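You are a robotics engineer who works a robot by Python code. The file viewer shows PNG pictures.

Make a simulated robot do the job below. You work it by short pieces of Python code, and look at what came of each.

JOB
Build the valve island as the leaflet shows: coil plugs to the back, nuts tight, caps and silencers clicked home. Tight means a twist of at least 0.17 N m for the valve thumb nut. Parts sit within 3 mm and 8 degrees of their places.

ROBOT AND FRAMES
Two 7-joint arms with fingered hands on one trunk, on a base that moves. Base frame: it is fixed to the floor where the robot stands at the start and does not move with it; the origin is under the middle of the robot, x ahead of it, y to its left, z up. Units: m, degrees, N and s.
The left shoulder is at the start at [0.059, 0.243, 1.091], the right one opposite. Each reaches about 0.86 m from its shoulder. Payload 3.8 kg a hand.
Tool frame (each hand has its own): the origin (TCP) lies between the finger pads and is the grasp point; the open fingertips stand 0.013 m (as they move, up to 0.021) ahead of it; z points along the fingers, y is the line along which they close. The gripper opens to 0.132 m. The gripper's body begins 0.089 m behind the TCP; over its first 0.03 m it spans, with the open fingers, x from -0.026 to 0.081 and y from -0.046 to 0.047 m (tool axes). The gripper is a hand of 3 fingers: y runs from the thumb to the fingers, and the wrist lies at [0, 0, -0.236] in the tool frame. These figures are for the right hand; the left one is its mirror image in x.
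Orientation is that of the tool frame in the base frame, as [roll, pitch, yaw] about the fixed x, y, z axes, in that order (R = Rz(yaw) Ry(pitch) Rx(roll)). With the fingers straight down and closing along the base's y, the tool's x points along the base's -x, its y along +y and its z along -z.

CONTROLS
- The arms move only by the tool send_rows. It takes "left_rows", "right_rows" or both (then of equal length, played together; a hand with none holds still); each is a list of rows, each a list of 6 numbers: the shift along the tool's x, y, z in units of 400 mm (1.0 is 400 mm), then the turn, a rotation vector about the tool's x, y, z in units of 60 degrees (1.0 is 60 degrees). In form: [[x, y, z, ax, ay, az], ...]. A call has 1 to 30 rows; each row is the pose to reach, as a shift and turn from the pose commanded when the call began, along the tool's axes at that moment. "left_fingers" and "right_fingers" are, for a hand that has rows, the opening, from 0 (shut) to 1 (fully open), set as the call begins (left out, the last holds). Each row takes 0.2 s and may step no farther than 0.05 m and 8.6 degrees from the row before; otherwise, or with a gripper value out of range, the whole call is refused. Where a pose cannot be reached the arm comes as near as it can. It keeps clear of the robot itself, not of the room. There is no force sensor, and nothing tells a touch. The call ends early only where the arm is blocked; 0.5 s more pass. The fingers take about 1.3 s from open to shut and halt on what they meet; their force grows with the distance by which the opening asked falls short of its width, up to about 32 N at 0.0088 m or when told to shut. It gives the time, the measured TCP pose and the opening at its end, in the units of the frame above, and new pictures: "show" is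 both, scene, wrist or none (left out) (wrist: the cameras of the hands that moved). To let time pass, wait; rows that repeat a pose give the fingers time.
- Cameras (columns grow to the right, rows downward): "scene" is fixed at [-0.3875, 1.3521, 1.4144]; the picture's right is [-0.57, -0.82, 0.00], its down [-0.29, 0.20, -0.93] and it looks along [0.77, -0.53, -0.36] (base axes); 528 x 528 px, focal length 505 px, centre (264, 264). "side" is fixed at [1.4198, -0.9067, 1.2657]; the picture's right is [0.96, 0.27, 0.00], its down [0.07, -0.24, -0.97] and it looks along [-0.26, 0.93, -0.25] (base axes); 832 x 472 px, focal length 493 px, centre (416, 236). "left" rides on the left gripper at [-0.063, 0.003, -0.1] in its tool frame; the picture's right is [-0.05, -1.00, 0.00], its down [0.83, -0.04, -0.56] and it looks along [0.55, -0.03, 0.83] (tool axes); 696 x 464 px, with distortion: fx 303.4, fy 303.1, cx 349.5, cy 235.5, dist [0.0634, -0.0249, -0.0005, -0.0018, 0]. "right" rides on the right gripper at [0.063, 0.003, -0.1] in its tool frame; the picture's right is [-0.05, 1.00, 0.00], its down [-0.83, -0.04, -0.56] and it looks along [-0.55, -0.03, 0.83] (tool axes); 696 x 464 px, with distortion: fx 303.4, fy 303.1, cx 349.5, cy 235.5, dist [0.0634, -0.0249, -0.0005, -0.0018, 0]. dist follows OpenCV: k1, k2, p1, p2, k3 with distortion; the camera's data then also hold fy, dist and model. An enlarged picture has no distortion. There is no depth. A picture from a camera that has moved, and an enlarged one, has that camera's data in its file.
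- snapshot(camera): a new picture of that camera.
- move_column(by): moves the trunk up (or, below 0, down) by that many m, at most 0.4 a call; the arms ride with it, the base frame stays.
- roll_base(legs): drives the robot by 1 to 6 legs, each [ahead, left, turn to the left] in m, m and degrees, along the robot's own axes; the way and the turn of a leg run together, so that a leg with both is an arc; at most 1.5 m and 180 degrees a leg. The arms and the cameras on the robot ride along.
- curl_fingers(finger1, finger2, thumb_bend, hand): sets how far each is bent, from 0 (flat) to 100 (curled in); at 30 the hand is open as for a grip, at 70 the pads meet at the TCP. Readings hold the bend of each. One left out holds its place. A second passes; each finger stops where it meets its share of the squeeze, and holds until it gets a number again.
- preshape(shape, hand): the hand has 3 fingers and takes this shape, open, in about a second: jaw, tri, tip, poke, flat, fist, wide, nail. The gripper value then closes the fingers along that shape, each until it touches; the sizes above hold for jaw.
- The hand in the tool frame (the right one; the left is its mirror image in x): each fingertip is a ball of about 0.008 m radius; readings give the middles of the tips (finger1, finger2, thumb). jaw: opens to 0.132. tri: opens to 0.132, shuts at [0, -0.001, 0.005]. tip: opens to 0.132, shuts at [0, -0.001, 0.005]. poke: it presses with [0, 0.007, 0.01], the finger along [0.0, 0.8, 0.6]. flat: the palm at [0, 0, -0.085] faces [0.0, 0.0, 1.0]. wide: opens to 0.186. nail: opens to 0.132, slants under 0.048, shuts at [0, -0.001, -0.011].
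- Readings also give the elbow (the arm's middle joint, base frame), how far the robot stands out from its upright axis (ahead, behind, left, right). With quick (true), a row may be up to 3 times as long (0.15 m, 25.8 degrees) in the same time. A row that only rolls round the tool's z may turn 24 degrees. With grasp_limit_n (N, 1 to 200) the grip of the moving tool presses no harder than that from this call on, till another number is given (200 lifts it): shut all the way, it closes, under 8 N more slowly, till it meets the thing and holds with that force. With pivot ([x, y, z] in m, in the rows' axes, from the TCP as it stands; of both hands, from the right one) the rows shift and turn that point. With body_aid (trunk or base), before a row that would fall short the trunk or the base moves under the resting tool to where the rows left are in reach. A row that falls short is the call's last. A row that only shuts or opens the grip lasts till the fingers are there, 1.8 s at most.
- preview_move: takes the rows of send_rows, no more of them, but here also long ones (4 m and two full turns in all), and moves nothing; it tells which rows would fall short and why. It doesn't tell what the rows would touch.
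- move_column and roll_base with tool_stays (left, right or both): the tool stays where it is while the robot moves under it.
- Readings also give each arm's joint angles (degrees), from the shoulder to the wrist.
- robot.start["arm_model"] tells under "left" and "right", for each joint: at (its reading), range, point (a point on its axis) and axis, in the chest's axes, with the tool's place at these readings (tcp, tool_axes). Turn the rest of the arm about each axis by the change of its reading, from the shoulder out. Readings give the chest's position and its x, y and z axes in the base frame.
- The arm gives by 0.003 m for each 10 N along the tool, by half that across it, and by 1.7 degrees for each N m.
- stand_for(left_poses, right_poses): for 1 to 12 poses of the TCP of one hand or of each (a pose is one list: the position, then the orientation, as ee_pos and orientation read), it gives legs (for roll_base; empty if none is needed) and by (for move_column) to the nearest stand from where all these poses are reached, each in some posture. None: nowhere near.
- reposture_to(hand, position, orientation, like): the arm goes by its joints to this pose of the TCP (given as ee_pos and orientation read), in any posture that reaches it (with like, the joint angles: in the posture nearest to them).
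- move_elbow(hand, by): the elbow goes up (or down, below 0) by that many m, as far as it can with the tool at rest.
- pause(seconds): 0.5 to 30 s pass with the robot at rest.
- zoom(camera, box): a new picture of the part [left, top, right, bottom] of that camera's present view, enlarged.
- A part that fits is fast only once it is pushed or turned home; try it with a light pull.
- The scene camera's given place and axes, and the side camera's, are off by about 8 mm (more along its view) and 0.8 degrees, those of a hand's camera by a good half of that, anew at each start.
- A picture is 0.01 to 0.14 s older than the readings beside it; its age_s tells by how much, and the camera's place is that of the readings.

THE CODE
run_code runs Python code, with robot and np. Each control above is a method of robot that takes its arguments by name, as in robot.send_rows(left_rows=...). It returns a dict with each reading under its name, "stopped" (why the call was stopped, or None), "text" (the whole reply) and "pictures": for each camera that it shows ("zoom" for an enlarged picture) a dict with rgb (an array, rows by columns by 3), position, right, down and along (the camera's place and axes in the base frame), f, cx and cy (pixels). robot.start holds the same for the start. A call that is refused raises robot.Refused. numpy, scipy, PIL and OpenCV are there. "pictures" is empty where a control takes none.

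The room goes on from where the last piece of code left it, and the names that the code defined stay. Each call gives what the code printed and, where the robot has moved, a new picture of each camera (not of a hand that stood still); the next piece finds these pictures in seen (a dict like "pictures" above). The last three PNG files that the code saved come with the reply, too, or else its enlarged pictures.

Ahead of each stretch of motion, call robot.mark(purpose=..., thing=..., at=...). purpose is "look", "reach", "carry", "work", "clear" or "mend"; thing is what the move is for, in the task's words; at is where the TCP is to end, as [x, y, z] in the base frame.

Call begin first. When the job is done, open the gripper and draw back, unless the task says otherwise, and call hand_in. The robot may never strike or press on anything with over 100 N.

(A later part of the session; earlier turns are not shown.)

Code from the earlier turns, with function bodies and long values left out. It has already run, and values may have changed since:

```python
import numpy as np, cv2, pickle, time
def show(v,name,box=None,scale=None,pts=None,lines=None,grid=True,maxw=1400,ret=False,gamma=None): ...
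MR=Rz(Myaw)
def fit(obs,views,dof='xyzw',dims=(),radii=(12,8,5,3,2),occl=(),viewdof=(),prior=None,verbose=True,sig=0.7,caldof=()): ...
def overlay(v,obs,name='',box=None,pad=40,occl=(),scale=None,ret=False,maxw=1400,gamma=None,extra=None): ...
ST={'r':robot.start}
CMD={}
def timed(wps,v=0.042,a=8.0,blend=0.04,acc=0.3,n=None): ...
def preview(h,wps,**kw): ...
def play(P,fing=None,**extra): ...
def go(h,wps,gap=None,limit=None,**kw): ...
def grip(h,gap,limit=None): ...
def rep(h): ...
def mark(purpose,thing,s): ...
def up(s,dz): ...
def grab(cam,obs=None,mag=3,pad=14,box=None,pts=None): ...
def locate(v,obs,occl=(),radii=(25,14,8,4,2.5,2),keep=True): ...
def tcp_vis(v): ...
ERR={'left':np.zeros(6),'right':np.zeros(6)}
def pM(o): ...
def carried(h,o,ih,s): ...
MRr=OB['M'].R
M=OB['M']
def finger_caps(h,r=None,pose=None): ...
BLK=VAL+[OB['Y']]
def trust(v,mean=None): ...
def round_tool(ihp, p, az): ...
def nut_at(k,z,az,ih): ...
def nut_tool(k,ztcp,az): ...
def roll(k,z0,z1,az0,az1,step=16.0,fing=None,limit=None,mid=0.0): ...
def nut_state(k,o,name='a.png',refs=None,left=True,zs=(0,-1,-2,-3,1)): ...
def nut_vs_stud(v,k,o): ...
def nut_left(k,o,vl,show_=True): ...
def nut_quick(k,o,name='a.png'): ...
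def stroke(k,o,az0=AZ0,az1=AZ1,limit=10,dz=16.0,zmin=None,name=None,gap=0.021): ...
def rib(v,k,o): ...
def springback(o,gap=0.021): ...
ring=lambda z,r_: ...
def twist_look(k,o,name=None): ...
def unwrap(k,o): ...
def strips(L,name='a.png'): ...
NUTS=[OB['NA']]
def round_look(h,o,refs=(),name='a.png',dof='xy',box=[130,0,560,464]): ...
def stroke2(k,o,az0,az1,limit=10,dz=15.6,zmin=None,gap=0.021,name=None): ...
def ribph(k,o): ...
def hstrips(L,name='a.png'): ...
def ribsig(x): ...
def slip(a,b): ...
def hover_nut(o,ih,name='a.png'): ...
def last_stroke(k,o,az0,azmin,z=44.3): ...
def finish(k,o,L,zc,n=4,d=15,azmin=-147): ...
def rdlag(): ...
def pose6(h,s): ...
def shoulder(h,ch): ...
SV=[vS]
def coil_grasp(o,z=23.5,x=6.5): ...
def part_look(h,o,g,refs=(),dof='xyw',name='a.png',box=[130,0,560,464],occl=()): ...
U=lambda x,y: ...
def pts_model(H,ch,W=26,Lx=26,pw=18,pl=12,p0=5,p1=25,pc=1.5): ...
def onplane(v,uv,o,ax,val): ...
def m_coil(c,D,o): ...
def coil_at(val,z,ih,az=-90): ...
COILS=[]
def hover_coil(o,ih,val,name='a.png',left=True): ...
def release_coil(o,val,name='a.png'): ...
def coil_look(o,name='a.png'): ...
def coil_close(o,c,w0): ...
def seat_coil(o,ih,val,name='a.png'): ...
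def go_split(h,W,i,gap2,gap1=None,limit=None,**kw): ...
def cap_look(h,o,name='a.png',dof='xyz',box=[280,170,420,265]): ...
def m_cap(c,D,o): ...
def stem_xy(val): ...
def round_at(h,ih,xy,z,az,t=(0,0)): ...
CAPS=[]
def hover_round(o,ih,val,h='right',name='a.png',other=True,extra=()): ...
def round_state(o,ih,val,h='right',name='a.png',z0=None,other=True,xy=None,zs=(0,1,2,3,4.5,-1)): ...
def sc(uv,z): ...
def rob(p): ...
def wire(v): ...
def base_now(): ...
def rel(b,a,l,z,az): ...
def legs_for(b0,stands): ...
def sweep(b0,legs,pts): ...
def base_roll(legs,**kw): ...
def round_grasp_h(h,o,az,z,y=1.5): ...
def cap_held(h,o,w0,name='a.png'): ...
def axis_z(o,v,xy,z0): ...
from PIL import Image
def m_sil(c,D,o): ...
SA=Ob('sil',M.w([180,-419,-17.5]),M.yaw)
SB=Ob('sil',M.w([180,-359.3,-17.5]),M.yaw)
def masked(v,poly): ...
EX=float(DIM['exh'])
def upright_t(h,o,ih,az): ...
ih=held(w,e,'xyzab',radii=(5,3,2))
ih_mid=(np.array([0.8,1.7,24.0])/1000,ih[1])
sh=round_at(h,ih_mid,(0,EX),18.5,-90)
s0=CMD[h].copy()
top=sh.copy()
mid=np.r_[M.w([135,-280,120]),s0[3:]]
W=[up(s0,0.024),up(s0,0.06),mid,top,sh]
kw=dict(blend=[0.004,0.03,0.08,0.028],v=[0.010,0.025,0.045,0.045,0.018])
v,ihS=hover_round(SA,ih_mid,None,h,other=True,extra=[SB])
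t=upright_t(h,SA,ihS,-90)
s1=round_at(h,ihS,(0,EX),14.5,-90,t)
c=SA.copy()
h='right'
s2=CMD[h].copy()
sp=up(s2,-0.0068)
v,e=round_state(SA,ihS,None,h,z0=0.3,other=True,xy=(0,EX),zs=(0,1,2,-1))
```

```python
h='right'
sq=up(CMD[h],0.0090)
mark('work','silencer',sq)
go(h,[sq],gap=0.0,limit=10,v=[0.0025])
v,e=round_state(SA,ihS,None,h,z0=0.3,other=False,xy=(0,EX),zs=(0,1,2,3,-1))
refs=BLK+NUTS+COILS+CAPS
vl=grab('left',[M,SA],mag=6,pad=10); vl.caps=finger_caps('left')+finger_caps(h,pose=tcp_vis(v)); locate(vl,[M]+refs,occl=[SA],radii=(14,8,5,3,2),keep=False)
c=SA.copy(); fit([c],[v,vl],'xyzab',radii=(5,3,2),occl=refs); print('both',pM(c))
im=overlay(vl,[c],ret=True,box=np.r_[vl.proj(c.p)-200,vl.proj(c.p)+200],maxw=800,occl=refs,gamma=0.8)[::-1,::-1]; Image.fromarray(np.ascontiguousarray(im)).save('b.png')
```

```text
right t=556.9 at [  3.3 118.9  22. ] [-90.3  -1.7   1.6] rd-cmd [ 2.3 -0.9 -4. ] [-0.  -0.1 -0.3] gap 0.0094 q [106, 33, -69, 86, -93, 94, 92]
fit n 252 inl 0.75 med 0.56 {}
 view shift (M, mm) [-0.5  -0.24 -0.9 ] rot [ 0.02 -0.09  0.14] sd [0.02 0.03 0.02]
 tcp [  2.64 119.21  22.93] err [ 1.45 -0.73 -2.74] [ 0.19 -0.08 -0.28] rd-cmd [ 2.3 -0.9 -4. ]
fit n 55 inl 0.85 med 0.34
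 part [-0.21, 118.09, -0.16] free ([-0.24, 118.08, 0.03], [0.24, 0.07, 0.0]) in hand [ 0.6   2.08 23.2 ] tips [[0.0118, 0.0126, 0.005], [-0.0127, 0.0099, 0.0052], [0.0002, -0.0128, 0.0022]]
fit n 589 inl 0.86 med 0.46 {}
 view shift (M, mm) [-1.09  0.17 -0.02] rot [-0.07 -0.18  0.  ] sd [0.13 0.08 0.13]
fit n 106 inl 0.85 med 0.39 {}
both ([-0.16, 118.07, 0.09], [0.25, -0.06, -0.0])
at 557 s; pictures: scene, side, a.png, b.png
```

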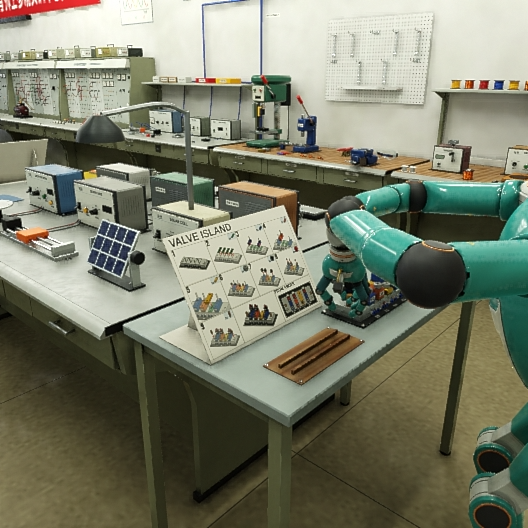

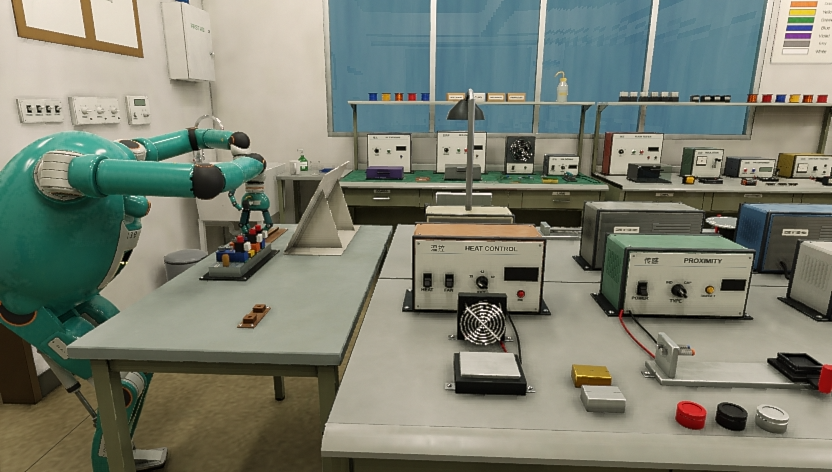

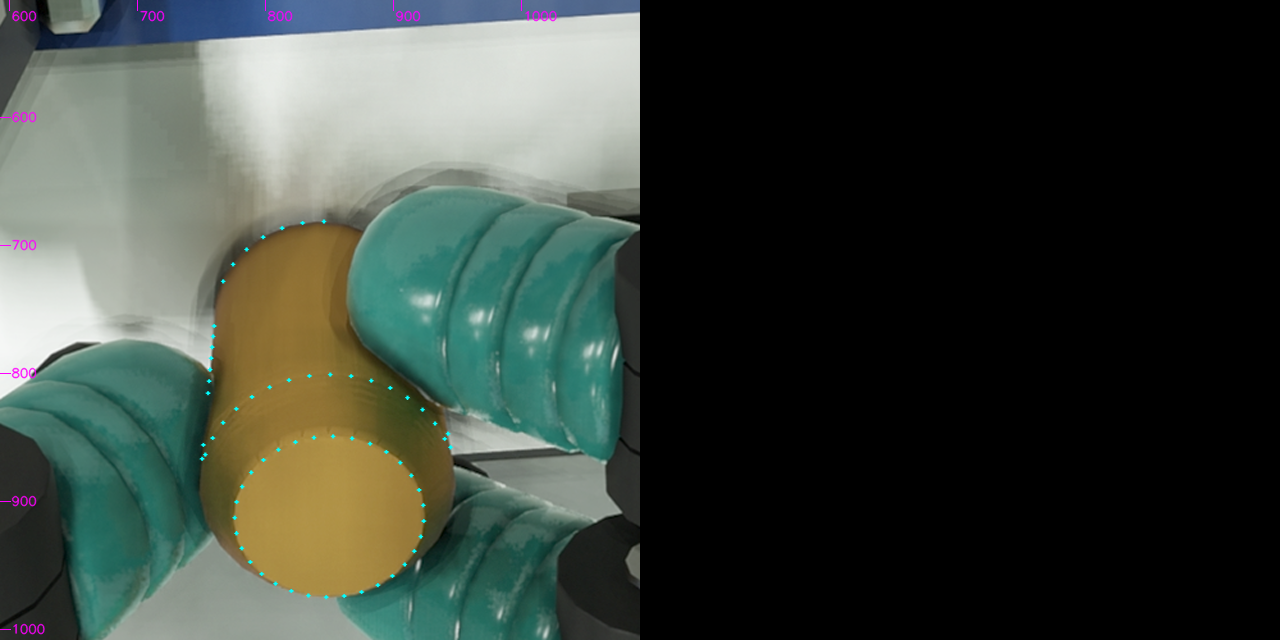

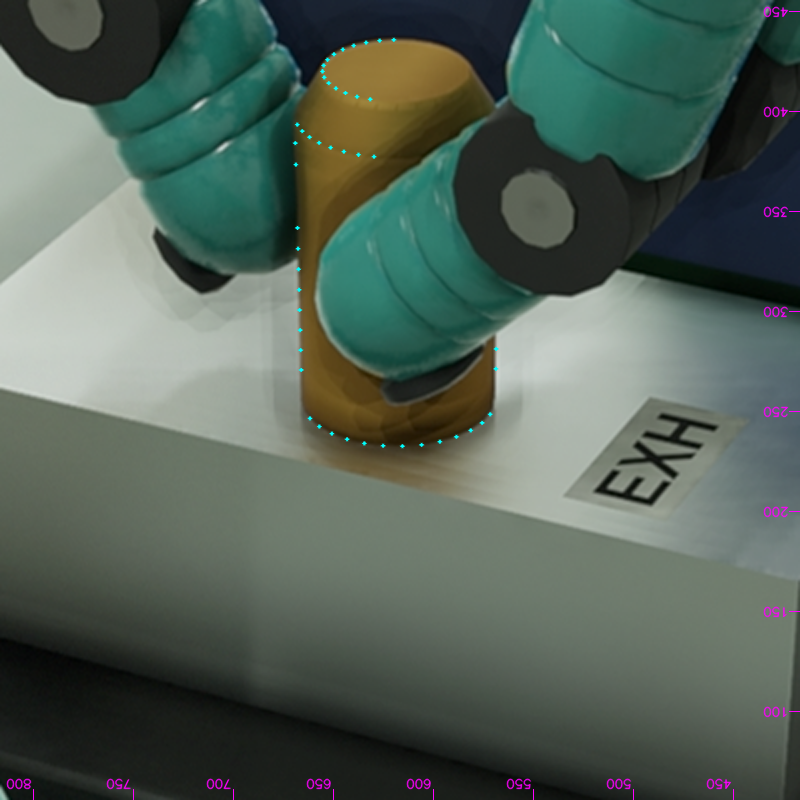

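```python
SA.p=M.w([0,EX,0]); SA.R=MRr.copy()
s0=CMD['right'].copy()
a=up(s0,0.115); a[:3]+=MR@np.array([0,3.0,0])/1000
endR=np.r_[M.w([-70,-110,185]),-90,0,0]
PR=timed([s0,a,endR],v=[0.025,0.04],blend=[0.03])
print(len(PR)); print(np.round([M.l(p[:3]) for p in PR]))
l0=CMD['left'].copy(); endL=l0.copy(); endL[:3]+=MR@np.array([-20,0,70])/1000
PL=timed([l0,endL],v=0.02,n=len(PR)+2)
print(len(PL)); print(np.round([M.l(p[:3]) for p in PL]))
print(preview('right',[a,endR],blend=[0.03])['text'][:60]); print(preview('left',[endL])['text'][:60])
Image.fromarray(SV[0].img[:50,:50]).save('a.png')
```

```text
14
[[   1.  120.   31.]
 [   1.  121.   48.]
 [   1.  121.   72.]
 [   1.  122.   95.]
 [   1.  122.  119.]
 [  -3.  110.  140.]
 [ -12.   80.  149.]
 [ -23.   44.  156.]
 [ -34.    8.  163.]
 [ -45.  -28.  169.]
 [ -56.  -63.  176.]
 [ -64.  -89.  181.]
 [ -68. -105.  184.]
 [ -70. -110.  185.]]
16
[[ -95.  300.   91.]
 [ -96.  300.   92.]
 [ -96.  300.   95.]
 [ -98.  300.   99.]
 [ -99.  300.  104.]
 [-101.  300.  110.]
 [-103.  300.  117.]
 [-105.  300.  125.]
 [-107.  300.  133.]
 [-109.  300.  140.]
 [-111.  300.  146.]
 [-112.  300.  151.]
 [-114.  300.  155.]
 [-114.  300.  158.]
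 [-115.  300.  159.]
 [-115.  300.  160.]]
right 12 every row is in reach
right fingertips at the last pose, as now bent (base frame): [[0.466, 0.215, 1.015], [0.464, 0.239, 1.015], [0.488, 0.232, 1.017]]
every row is in reach
right fingertips at the last pose, as 
left 5 every row is in reach
left fingertips at the last pose, as now bent (base frame): [[0.314, 0.613, 0.986], [0.328, 0.595, 0.994], [0.359, 0.631, 0.992]]
every row is in reach
left fingertips at the last pose, as n
at 557 s; pictures: scene, side, a.png
```

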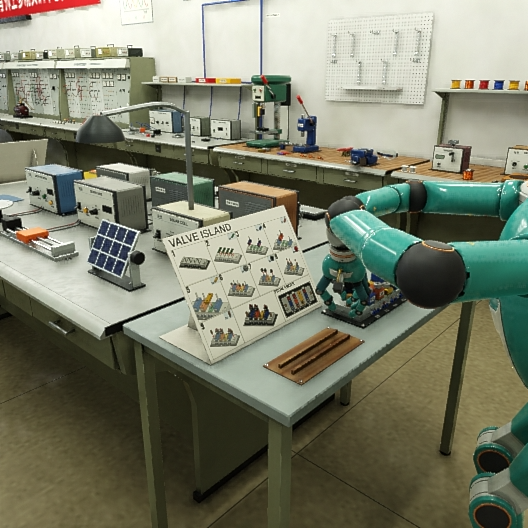

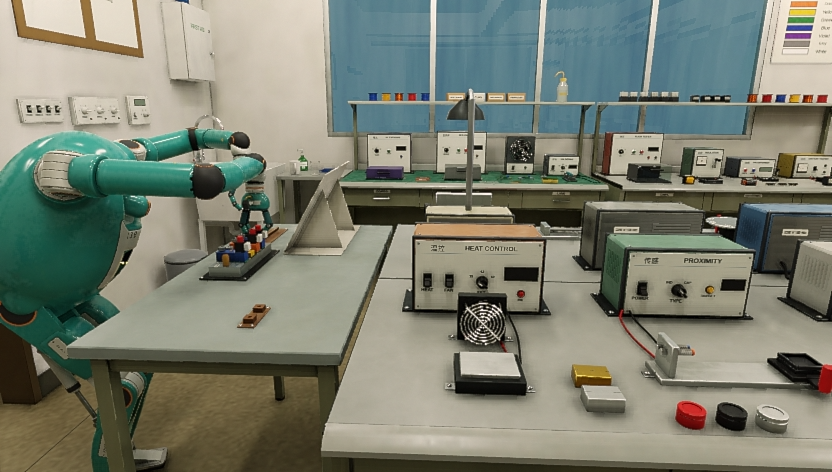

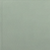

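```python
rep('right'); rep('left')
assert np.allclose(CMD['right'],s0) and np.allclose(CMD['left'],l0)
PL=timed([l0,endL],v=0.02,n=len(PR)); print(len(PL),len(PR))
mark('clear','silencer',endR)
grip('right',0.031)
r=play({'right':list(PR),'left':list(PL)},{'right':1.0,'left':1.0},grasp_limit_n=200)
print(ST.get('bad')); rep('right'); rep('left')
vs=grab('side',pts=[M.w([0,-EX,-25]),M.w([0,EX,80]),M.w([0,-EX,80]),M.w([60,EX,-25])],mag=6,pad=16); show(vs,'a.png',grid=False,scale=2,gamma=0.8)
```

```text
right t=556.9 at [  3.3 118.9  22. ] [-90.3  -1.7   1.6] rd-cmd [ 2.3 -0.9 -4. ] [-0.  -0.1 -0.3] gap 0.0094 q [106, 33, -69, 86, -93, 94, 92]
left t=556.9 at [-95.9 299.2  88.1] [112.3 -14.1 -11.2] rd-cmd [-0.6 -0.6 -2.2] [ 0.2  0.1 -0.2] gap 0.0307 q [94, 87, -61, 118, -73, 74, 59]
14 14
right t=558.3 at [  3.9 118.   24.4] [-90.3  -1.7   1.6] rd-cmd [ 2.9 -1.9 -1.6] [-0.  -0.1 -0.3] gap 0.0327 q [106, 33, -69, 86, -92, 94, 92]
False
right t=561.6 at [ -70.9 -110.3  183.7] [-90.3  -0.    0.2] rd-cmd [-1.  -0.1 -1.6] [-0.3 -0.   0.2] gap 0.132 q [111, 78, -54, 129, -65, 101, 98]
left t=561.6 at [-115.2  299.1  159.8] [112.3 -14.  -11.2] rd-cmd [ 0.1 -0.7 -0.5] [ 0.2  0.2 -0.1] gap 0.132 q [100, 91, -57, 119, -65, 81, 60]
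at 562 s; pictures: scene, right, left, side, a.png
```

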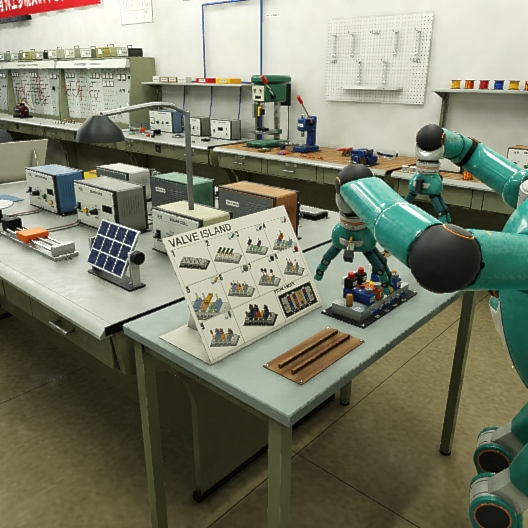

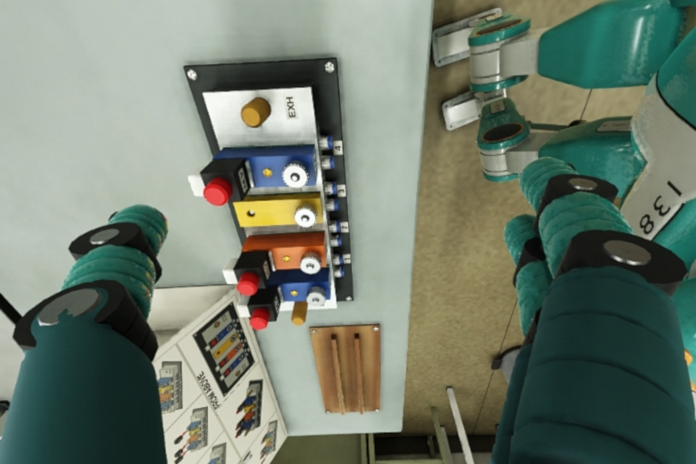

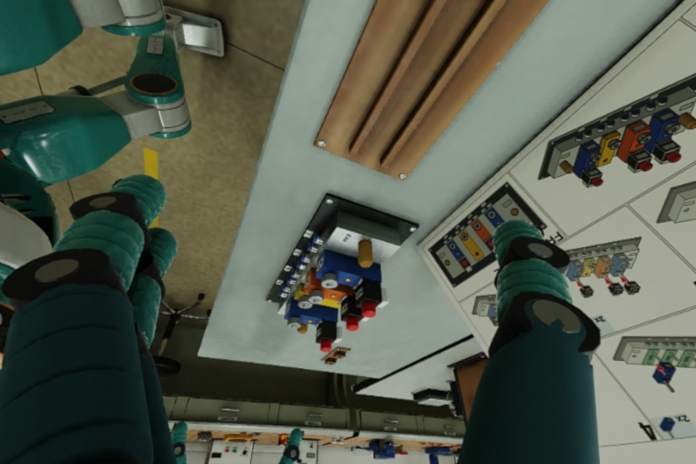

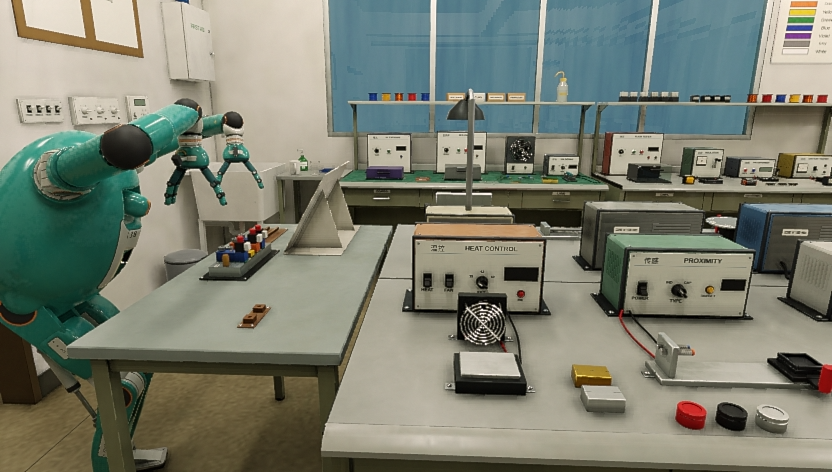

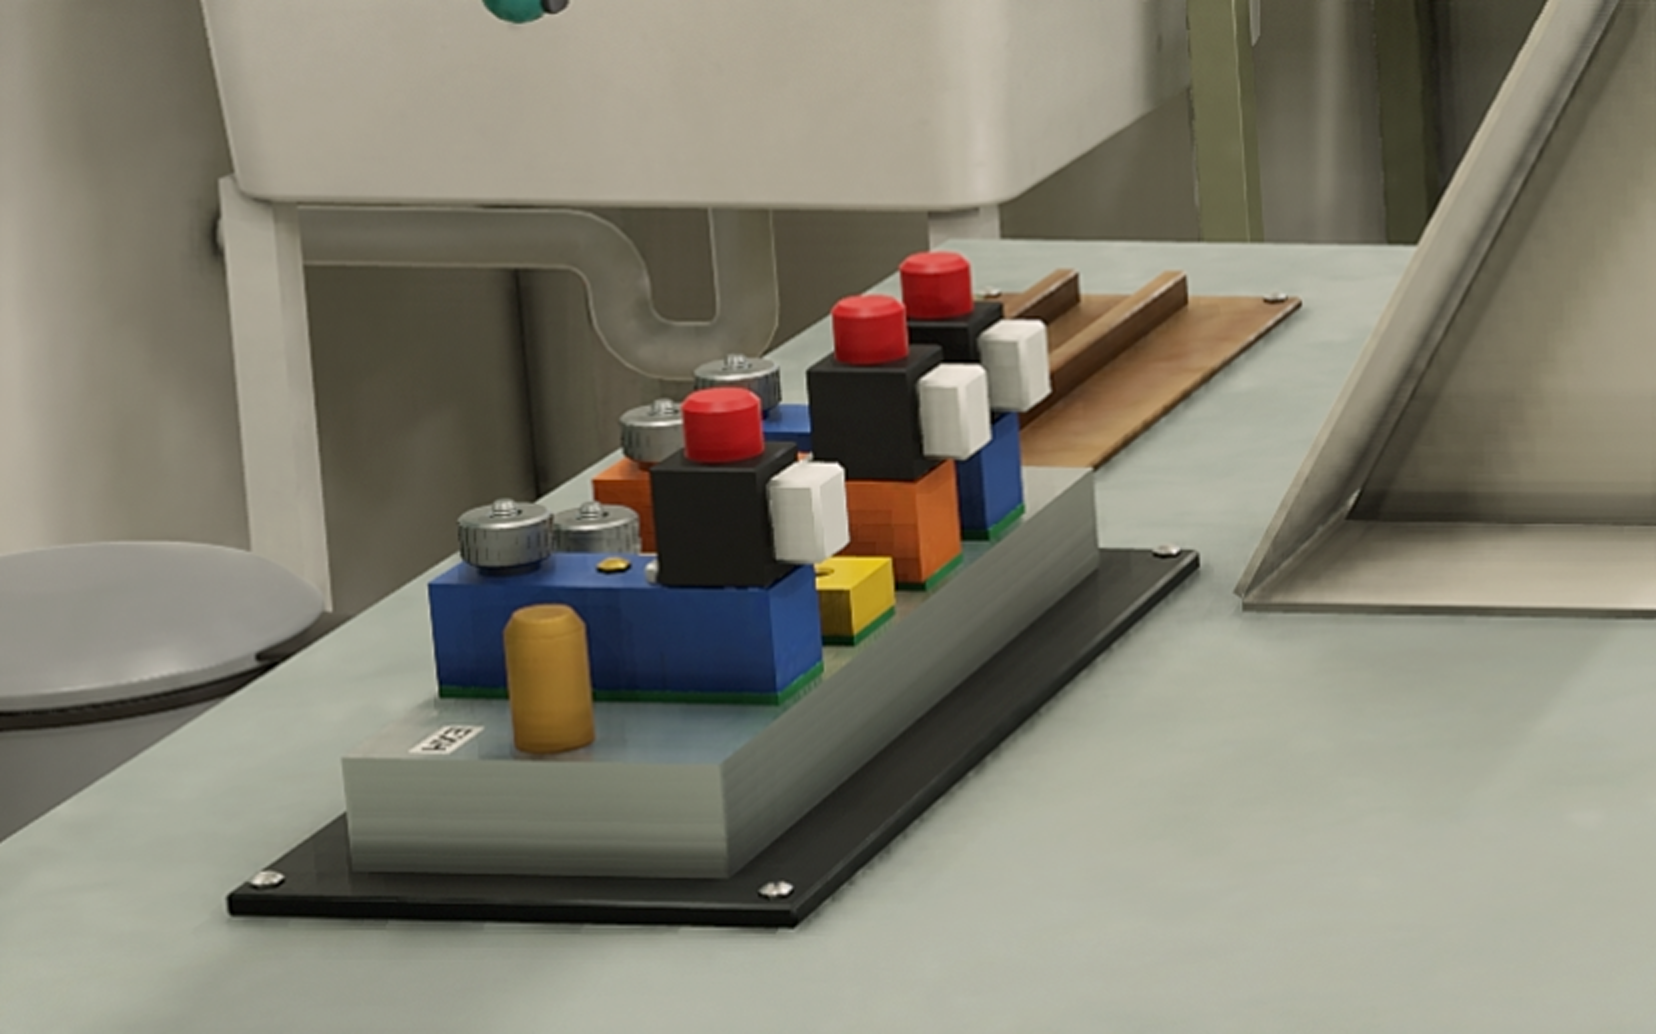

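```python
parts=BLK+NUTS+COILS+CAPS+[SA,SB]
vr=grab('right',box=[170,45,370,335],mag=6); trust(vr); locate(vr,[M]+parts,radii=(20,12,8,4,2.5,2),keep=False)
vl=grab('left',box=[255,185,430,365],mag=6); trust(vl); locate(vl,[M]+parts,radii=(20,12,8,4,2.5,2),keep=False)
for o in parts:
    c=o.copy(); dof='xyzabw' if o.kind in('val','pla','coil','gas') else 'xyzab'
    try:
        fit([c],[vr,vl],dof,radii=(6,4,3,2),occl=[q for q in parts if q is not o],verbose=False); print(o.kind,'now',pM(c),' earlier',pM(o)[0])
    except Exception as ex: print(o.kind,'fit failed',ex)
g=lambda im,ga:(255*(np.clip(im.astype(float),0,255)/255)**ga).astype(np.uint8)
Image.fromarray(np.ascontiguousarray(np.rot90(g(vr.img,0.85),-1))).save('a.png')
Image.fromarray(np.ascontiguousarray(g(vl.img,0.65)[::-1,::-1])).save('b.png')
z=robot.zoom(camera='scene',box=[160,200,330,370])['pictures']['zoom']['rgb']; Image.fromarray(z).resize((1200,1200),Image.LANCZOS).save('c.png')
```

```text
fit n 1538 inl 0.85 med 0.47 {}
 view shift (M, mm) [-1.45 -0.   -0.16] rot [ 0.03 -0.2   0.02] sd [0.07 0.04 0.04]
fit n 1369 inl 0.91 med 0.37 {}
 view shift (M, mm) [-0.49 -0.57  0.1 ] rot [-0.05 -0.24 -0.01] sd [0.1  0.06 0.1 ]
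val now ([-0.27, 72.24, 2.78], [-0.12, -0.2, -0.42])  earlier [-0.55, 72.34, 2.8]
val now ([-0.01, 23.4, 2.74], [-0.09, -0.15, 0.04])  earlier [-0.26, 23.46, 2.8]
val now ([-0.23, -71.78, 2.75], [-0.04, -0.24, -0.79])  earlier [-0.46, -71.58, 2.8]
pla now ([-0.15, -23.61, 2.88], [0.09, -0.19, -0.25])  earlier [-0.17, -23.36, 2.92]
nut now ([-27.94, 71.95, 28.66], [-0.2, -0.56, 0.0])  earlier [-28.0, 72.0, 28.5]
nut now ([-27.98, -23.99, 14.72], [-0.11, -0.29, 0.0])  earlier [-28.0, -24.0, 14.5]
nut now ([-27.87, -71.76, 28.64], [0.35, -0.66, -0.0])  earlier [-28.0, -72.0, 28.5]
nut now ([-27.92, 24.02, 28.67], [-0.08, -0.62, 0.0])  earlier [-28.0, 24.0, 28.5]
coil now ([27.58, -72.55, 29.56], [0.06, -0.28, -0.26])  earlier [27.42, -72.57, 29.56]
coil now ([28.47, 23.7, 29.59], [0.14, -0.24, 0.28])  earlier [28.3, 23.7, 29.5]
coil now ([27.43, 72.01, 29.65], [-0.22, -0.32, -0.64])  earlier [27.33, 72.25, 29.62]
cap now ([27.8, 23.5, 59.22], [-0.01, -0.02, 0.0])  earlier [27.83, 23.46, 59.22]
cap now ([27.45, 72.08, 59.27], [-0.38, 0.03, -0.0])  earlier [27.45, 72.3, 59.25]
cap now ([27.54, -72.18, 59.2], [-0.19, -0.04, 0.0])  earlier [27.55, -72.1, 59.2]
sil now ([0.05, 117.91, 0.01], [-0.02, -0.31, -0.0])  earlier [-0.0, 117.91, 0.0]
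sil now ([0.12, -117.89, -0.15], [0.0, -0.22, -0.0])  earlier [0.0, -117.91, 0.0]
at 562 s; pictures: a.png, b.png, c.png
```

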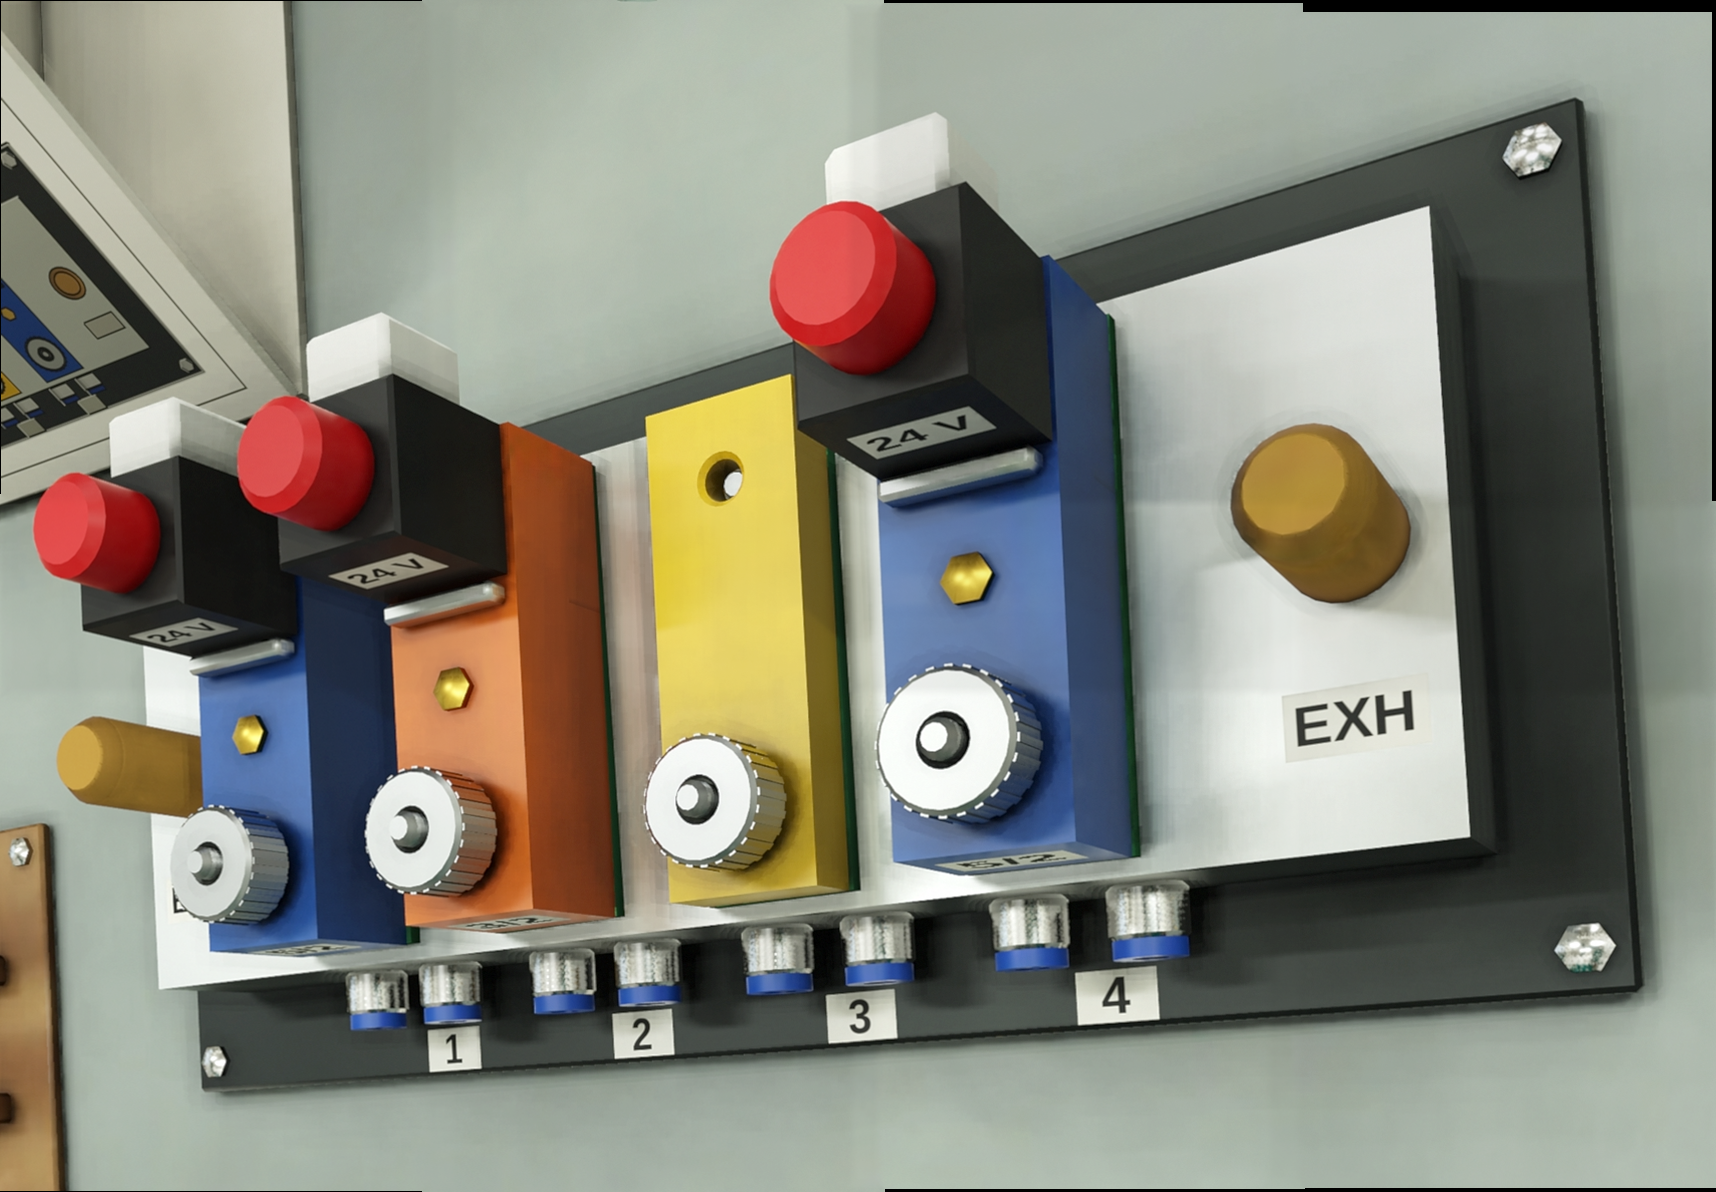

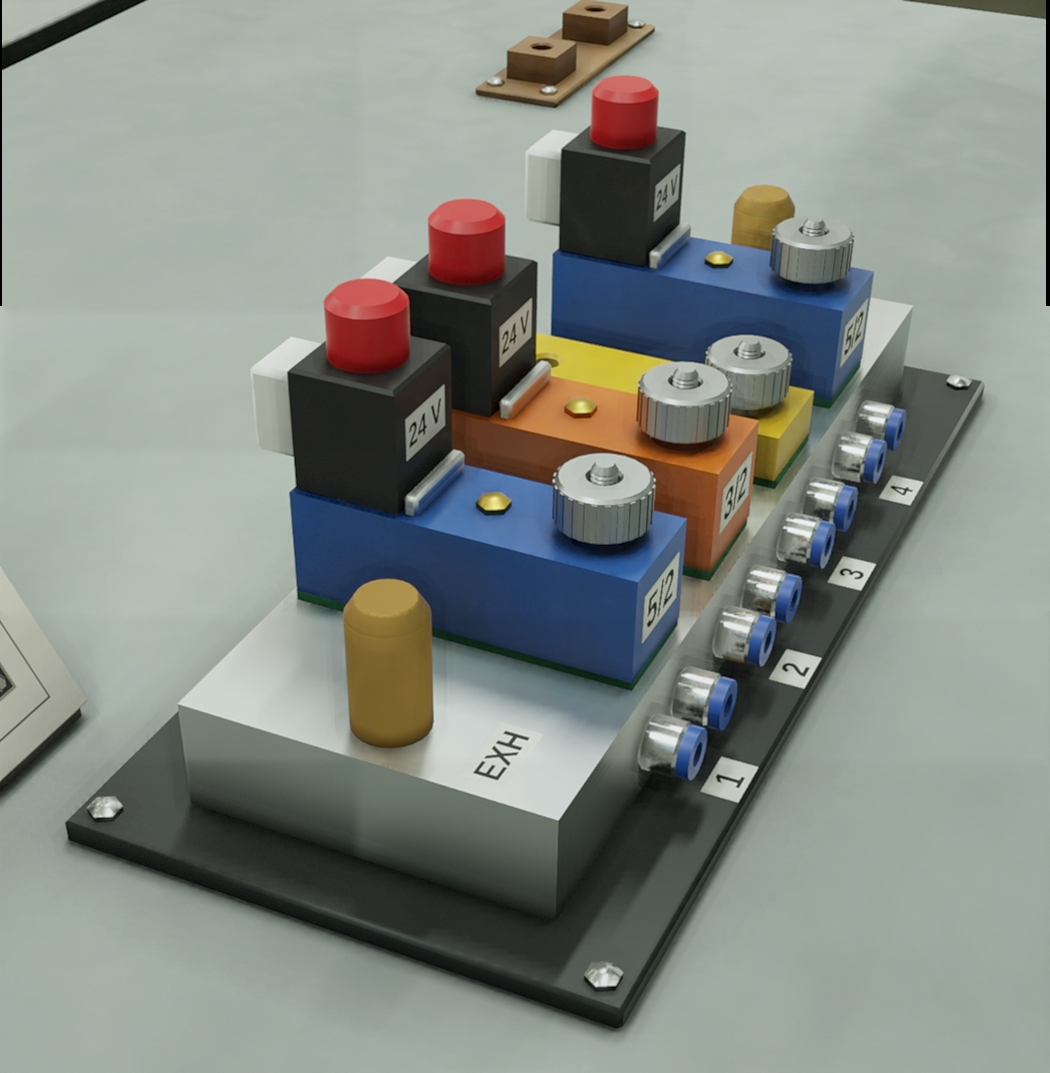

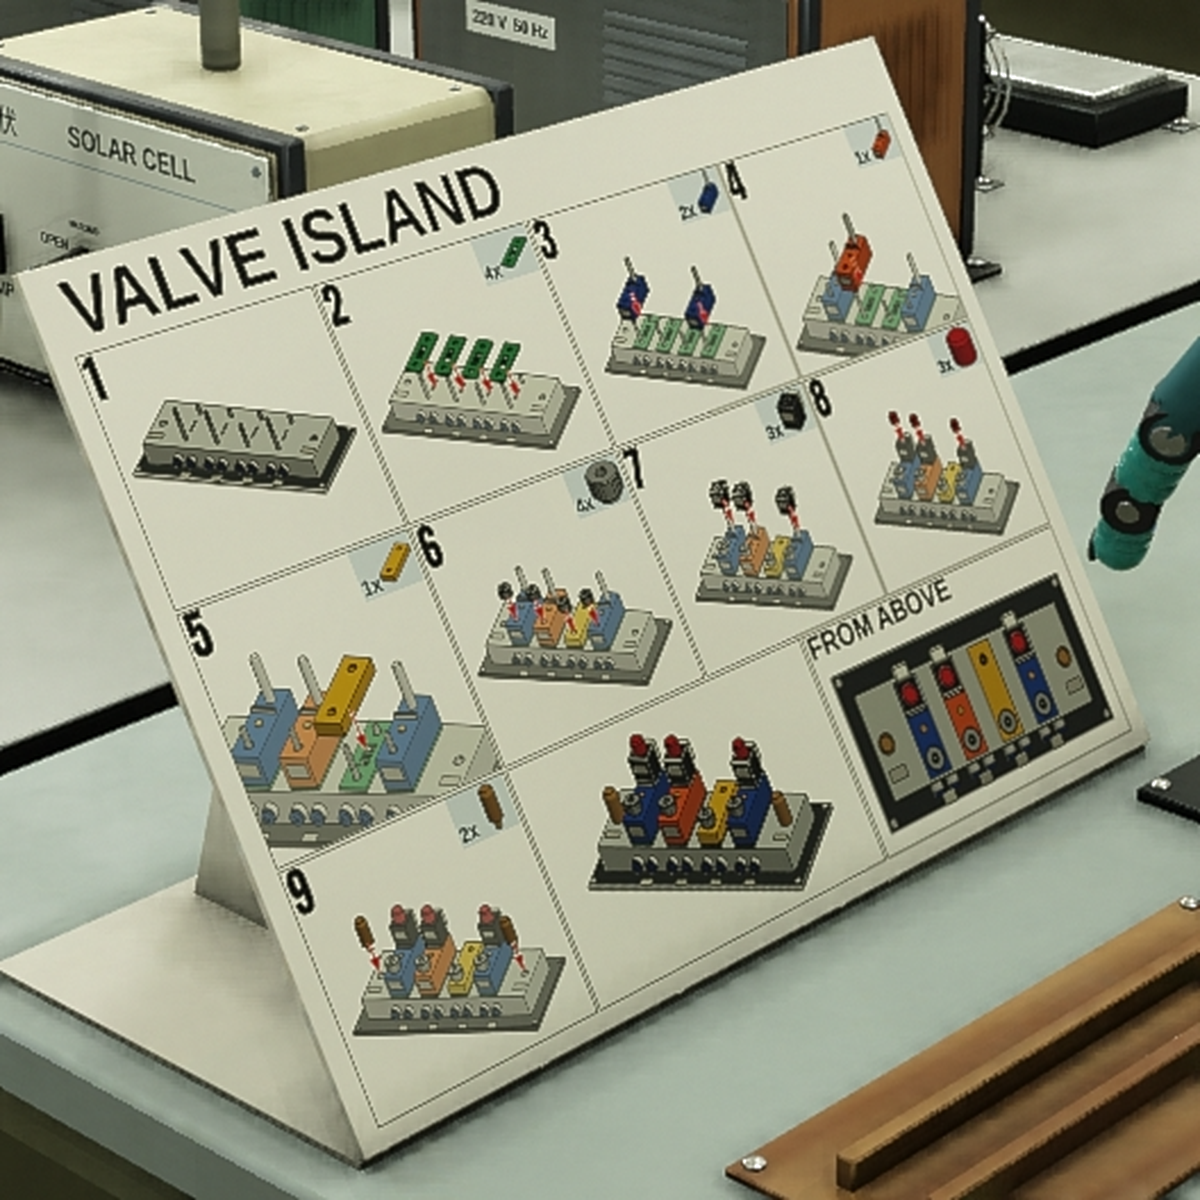

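Request:
hand_in()

```text
Handed in.
```

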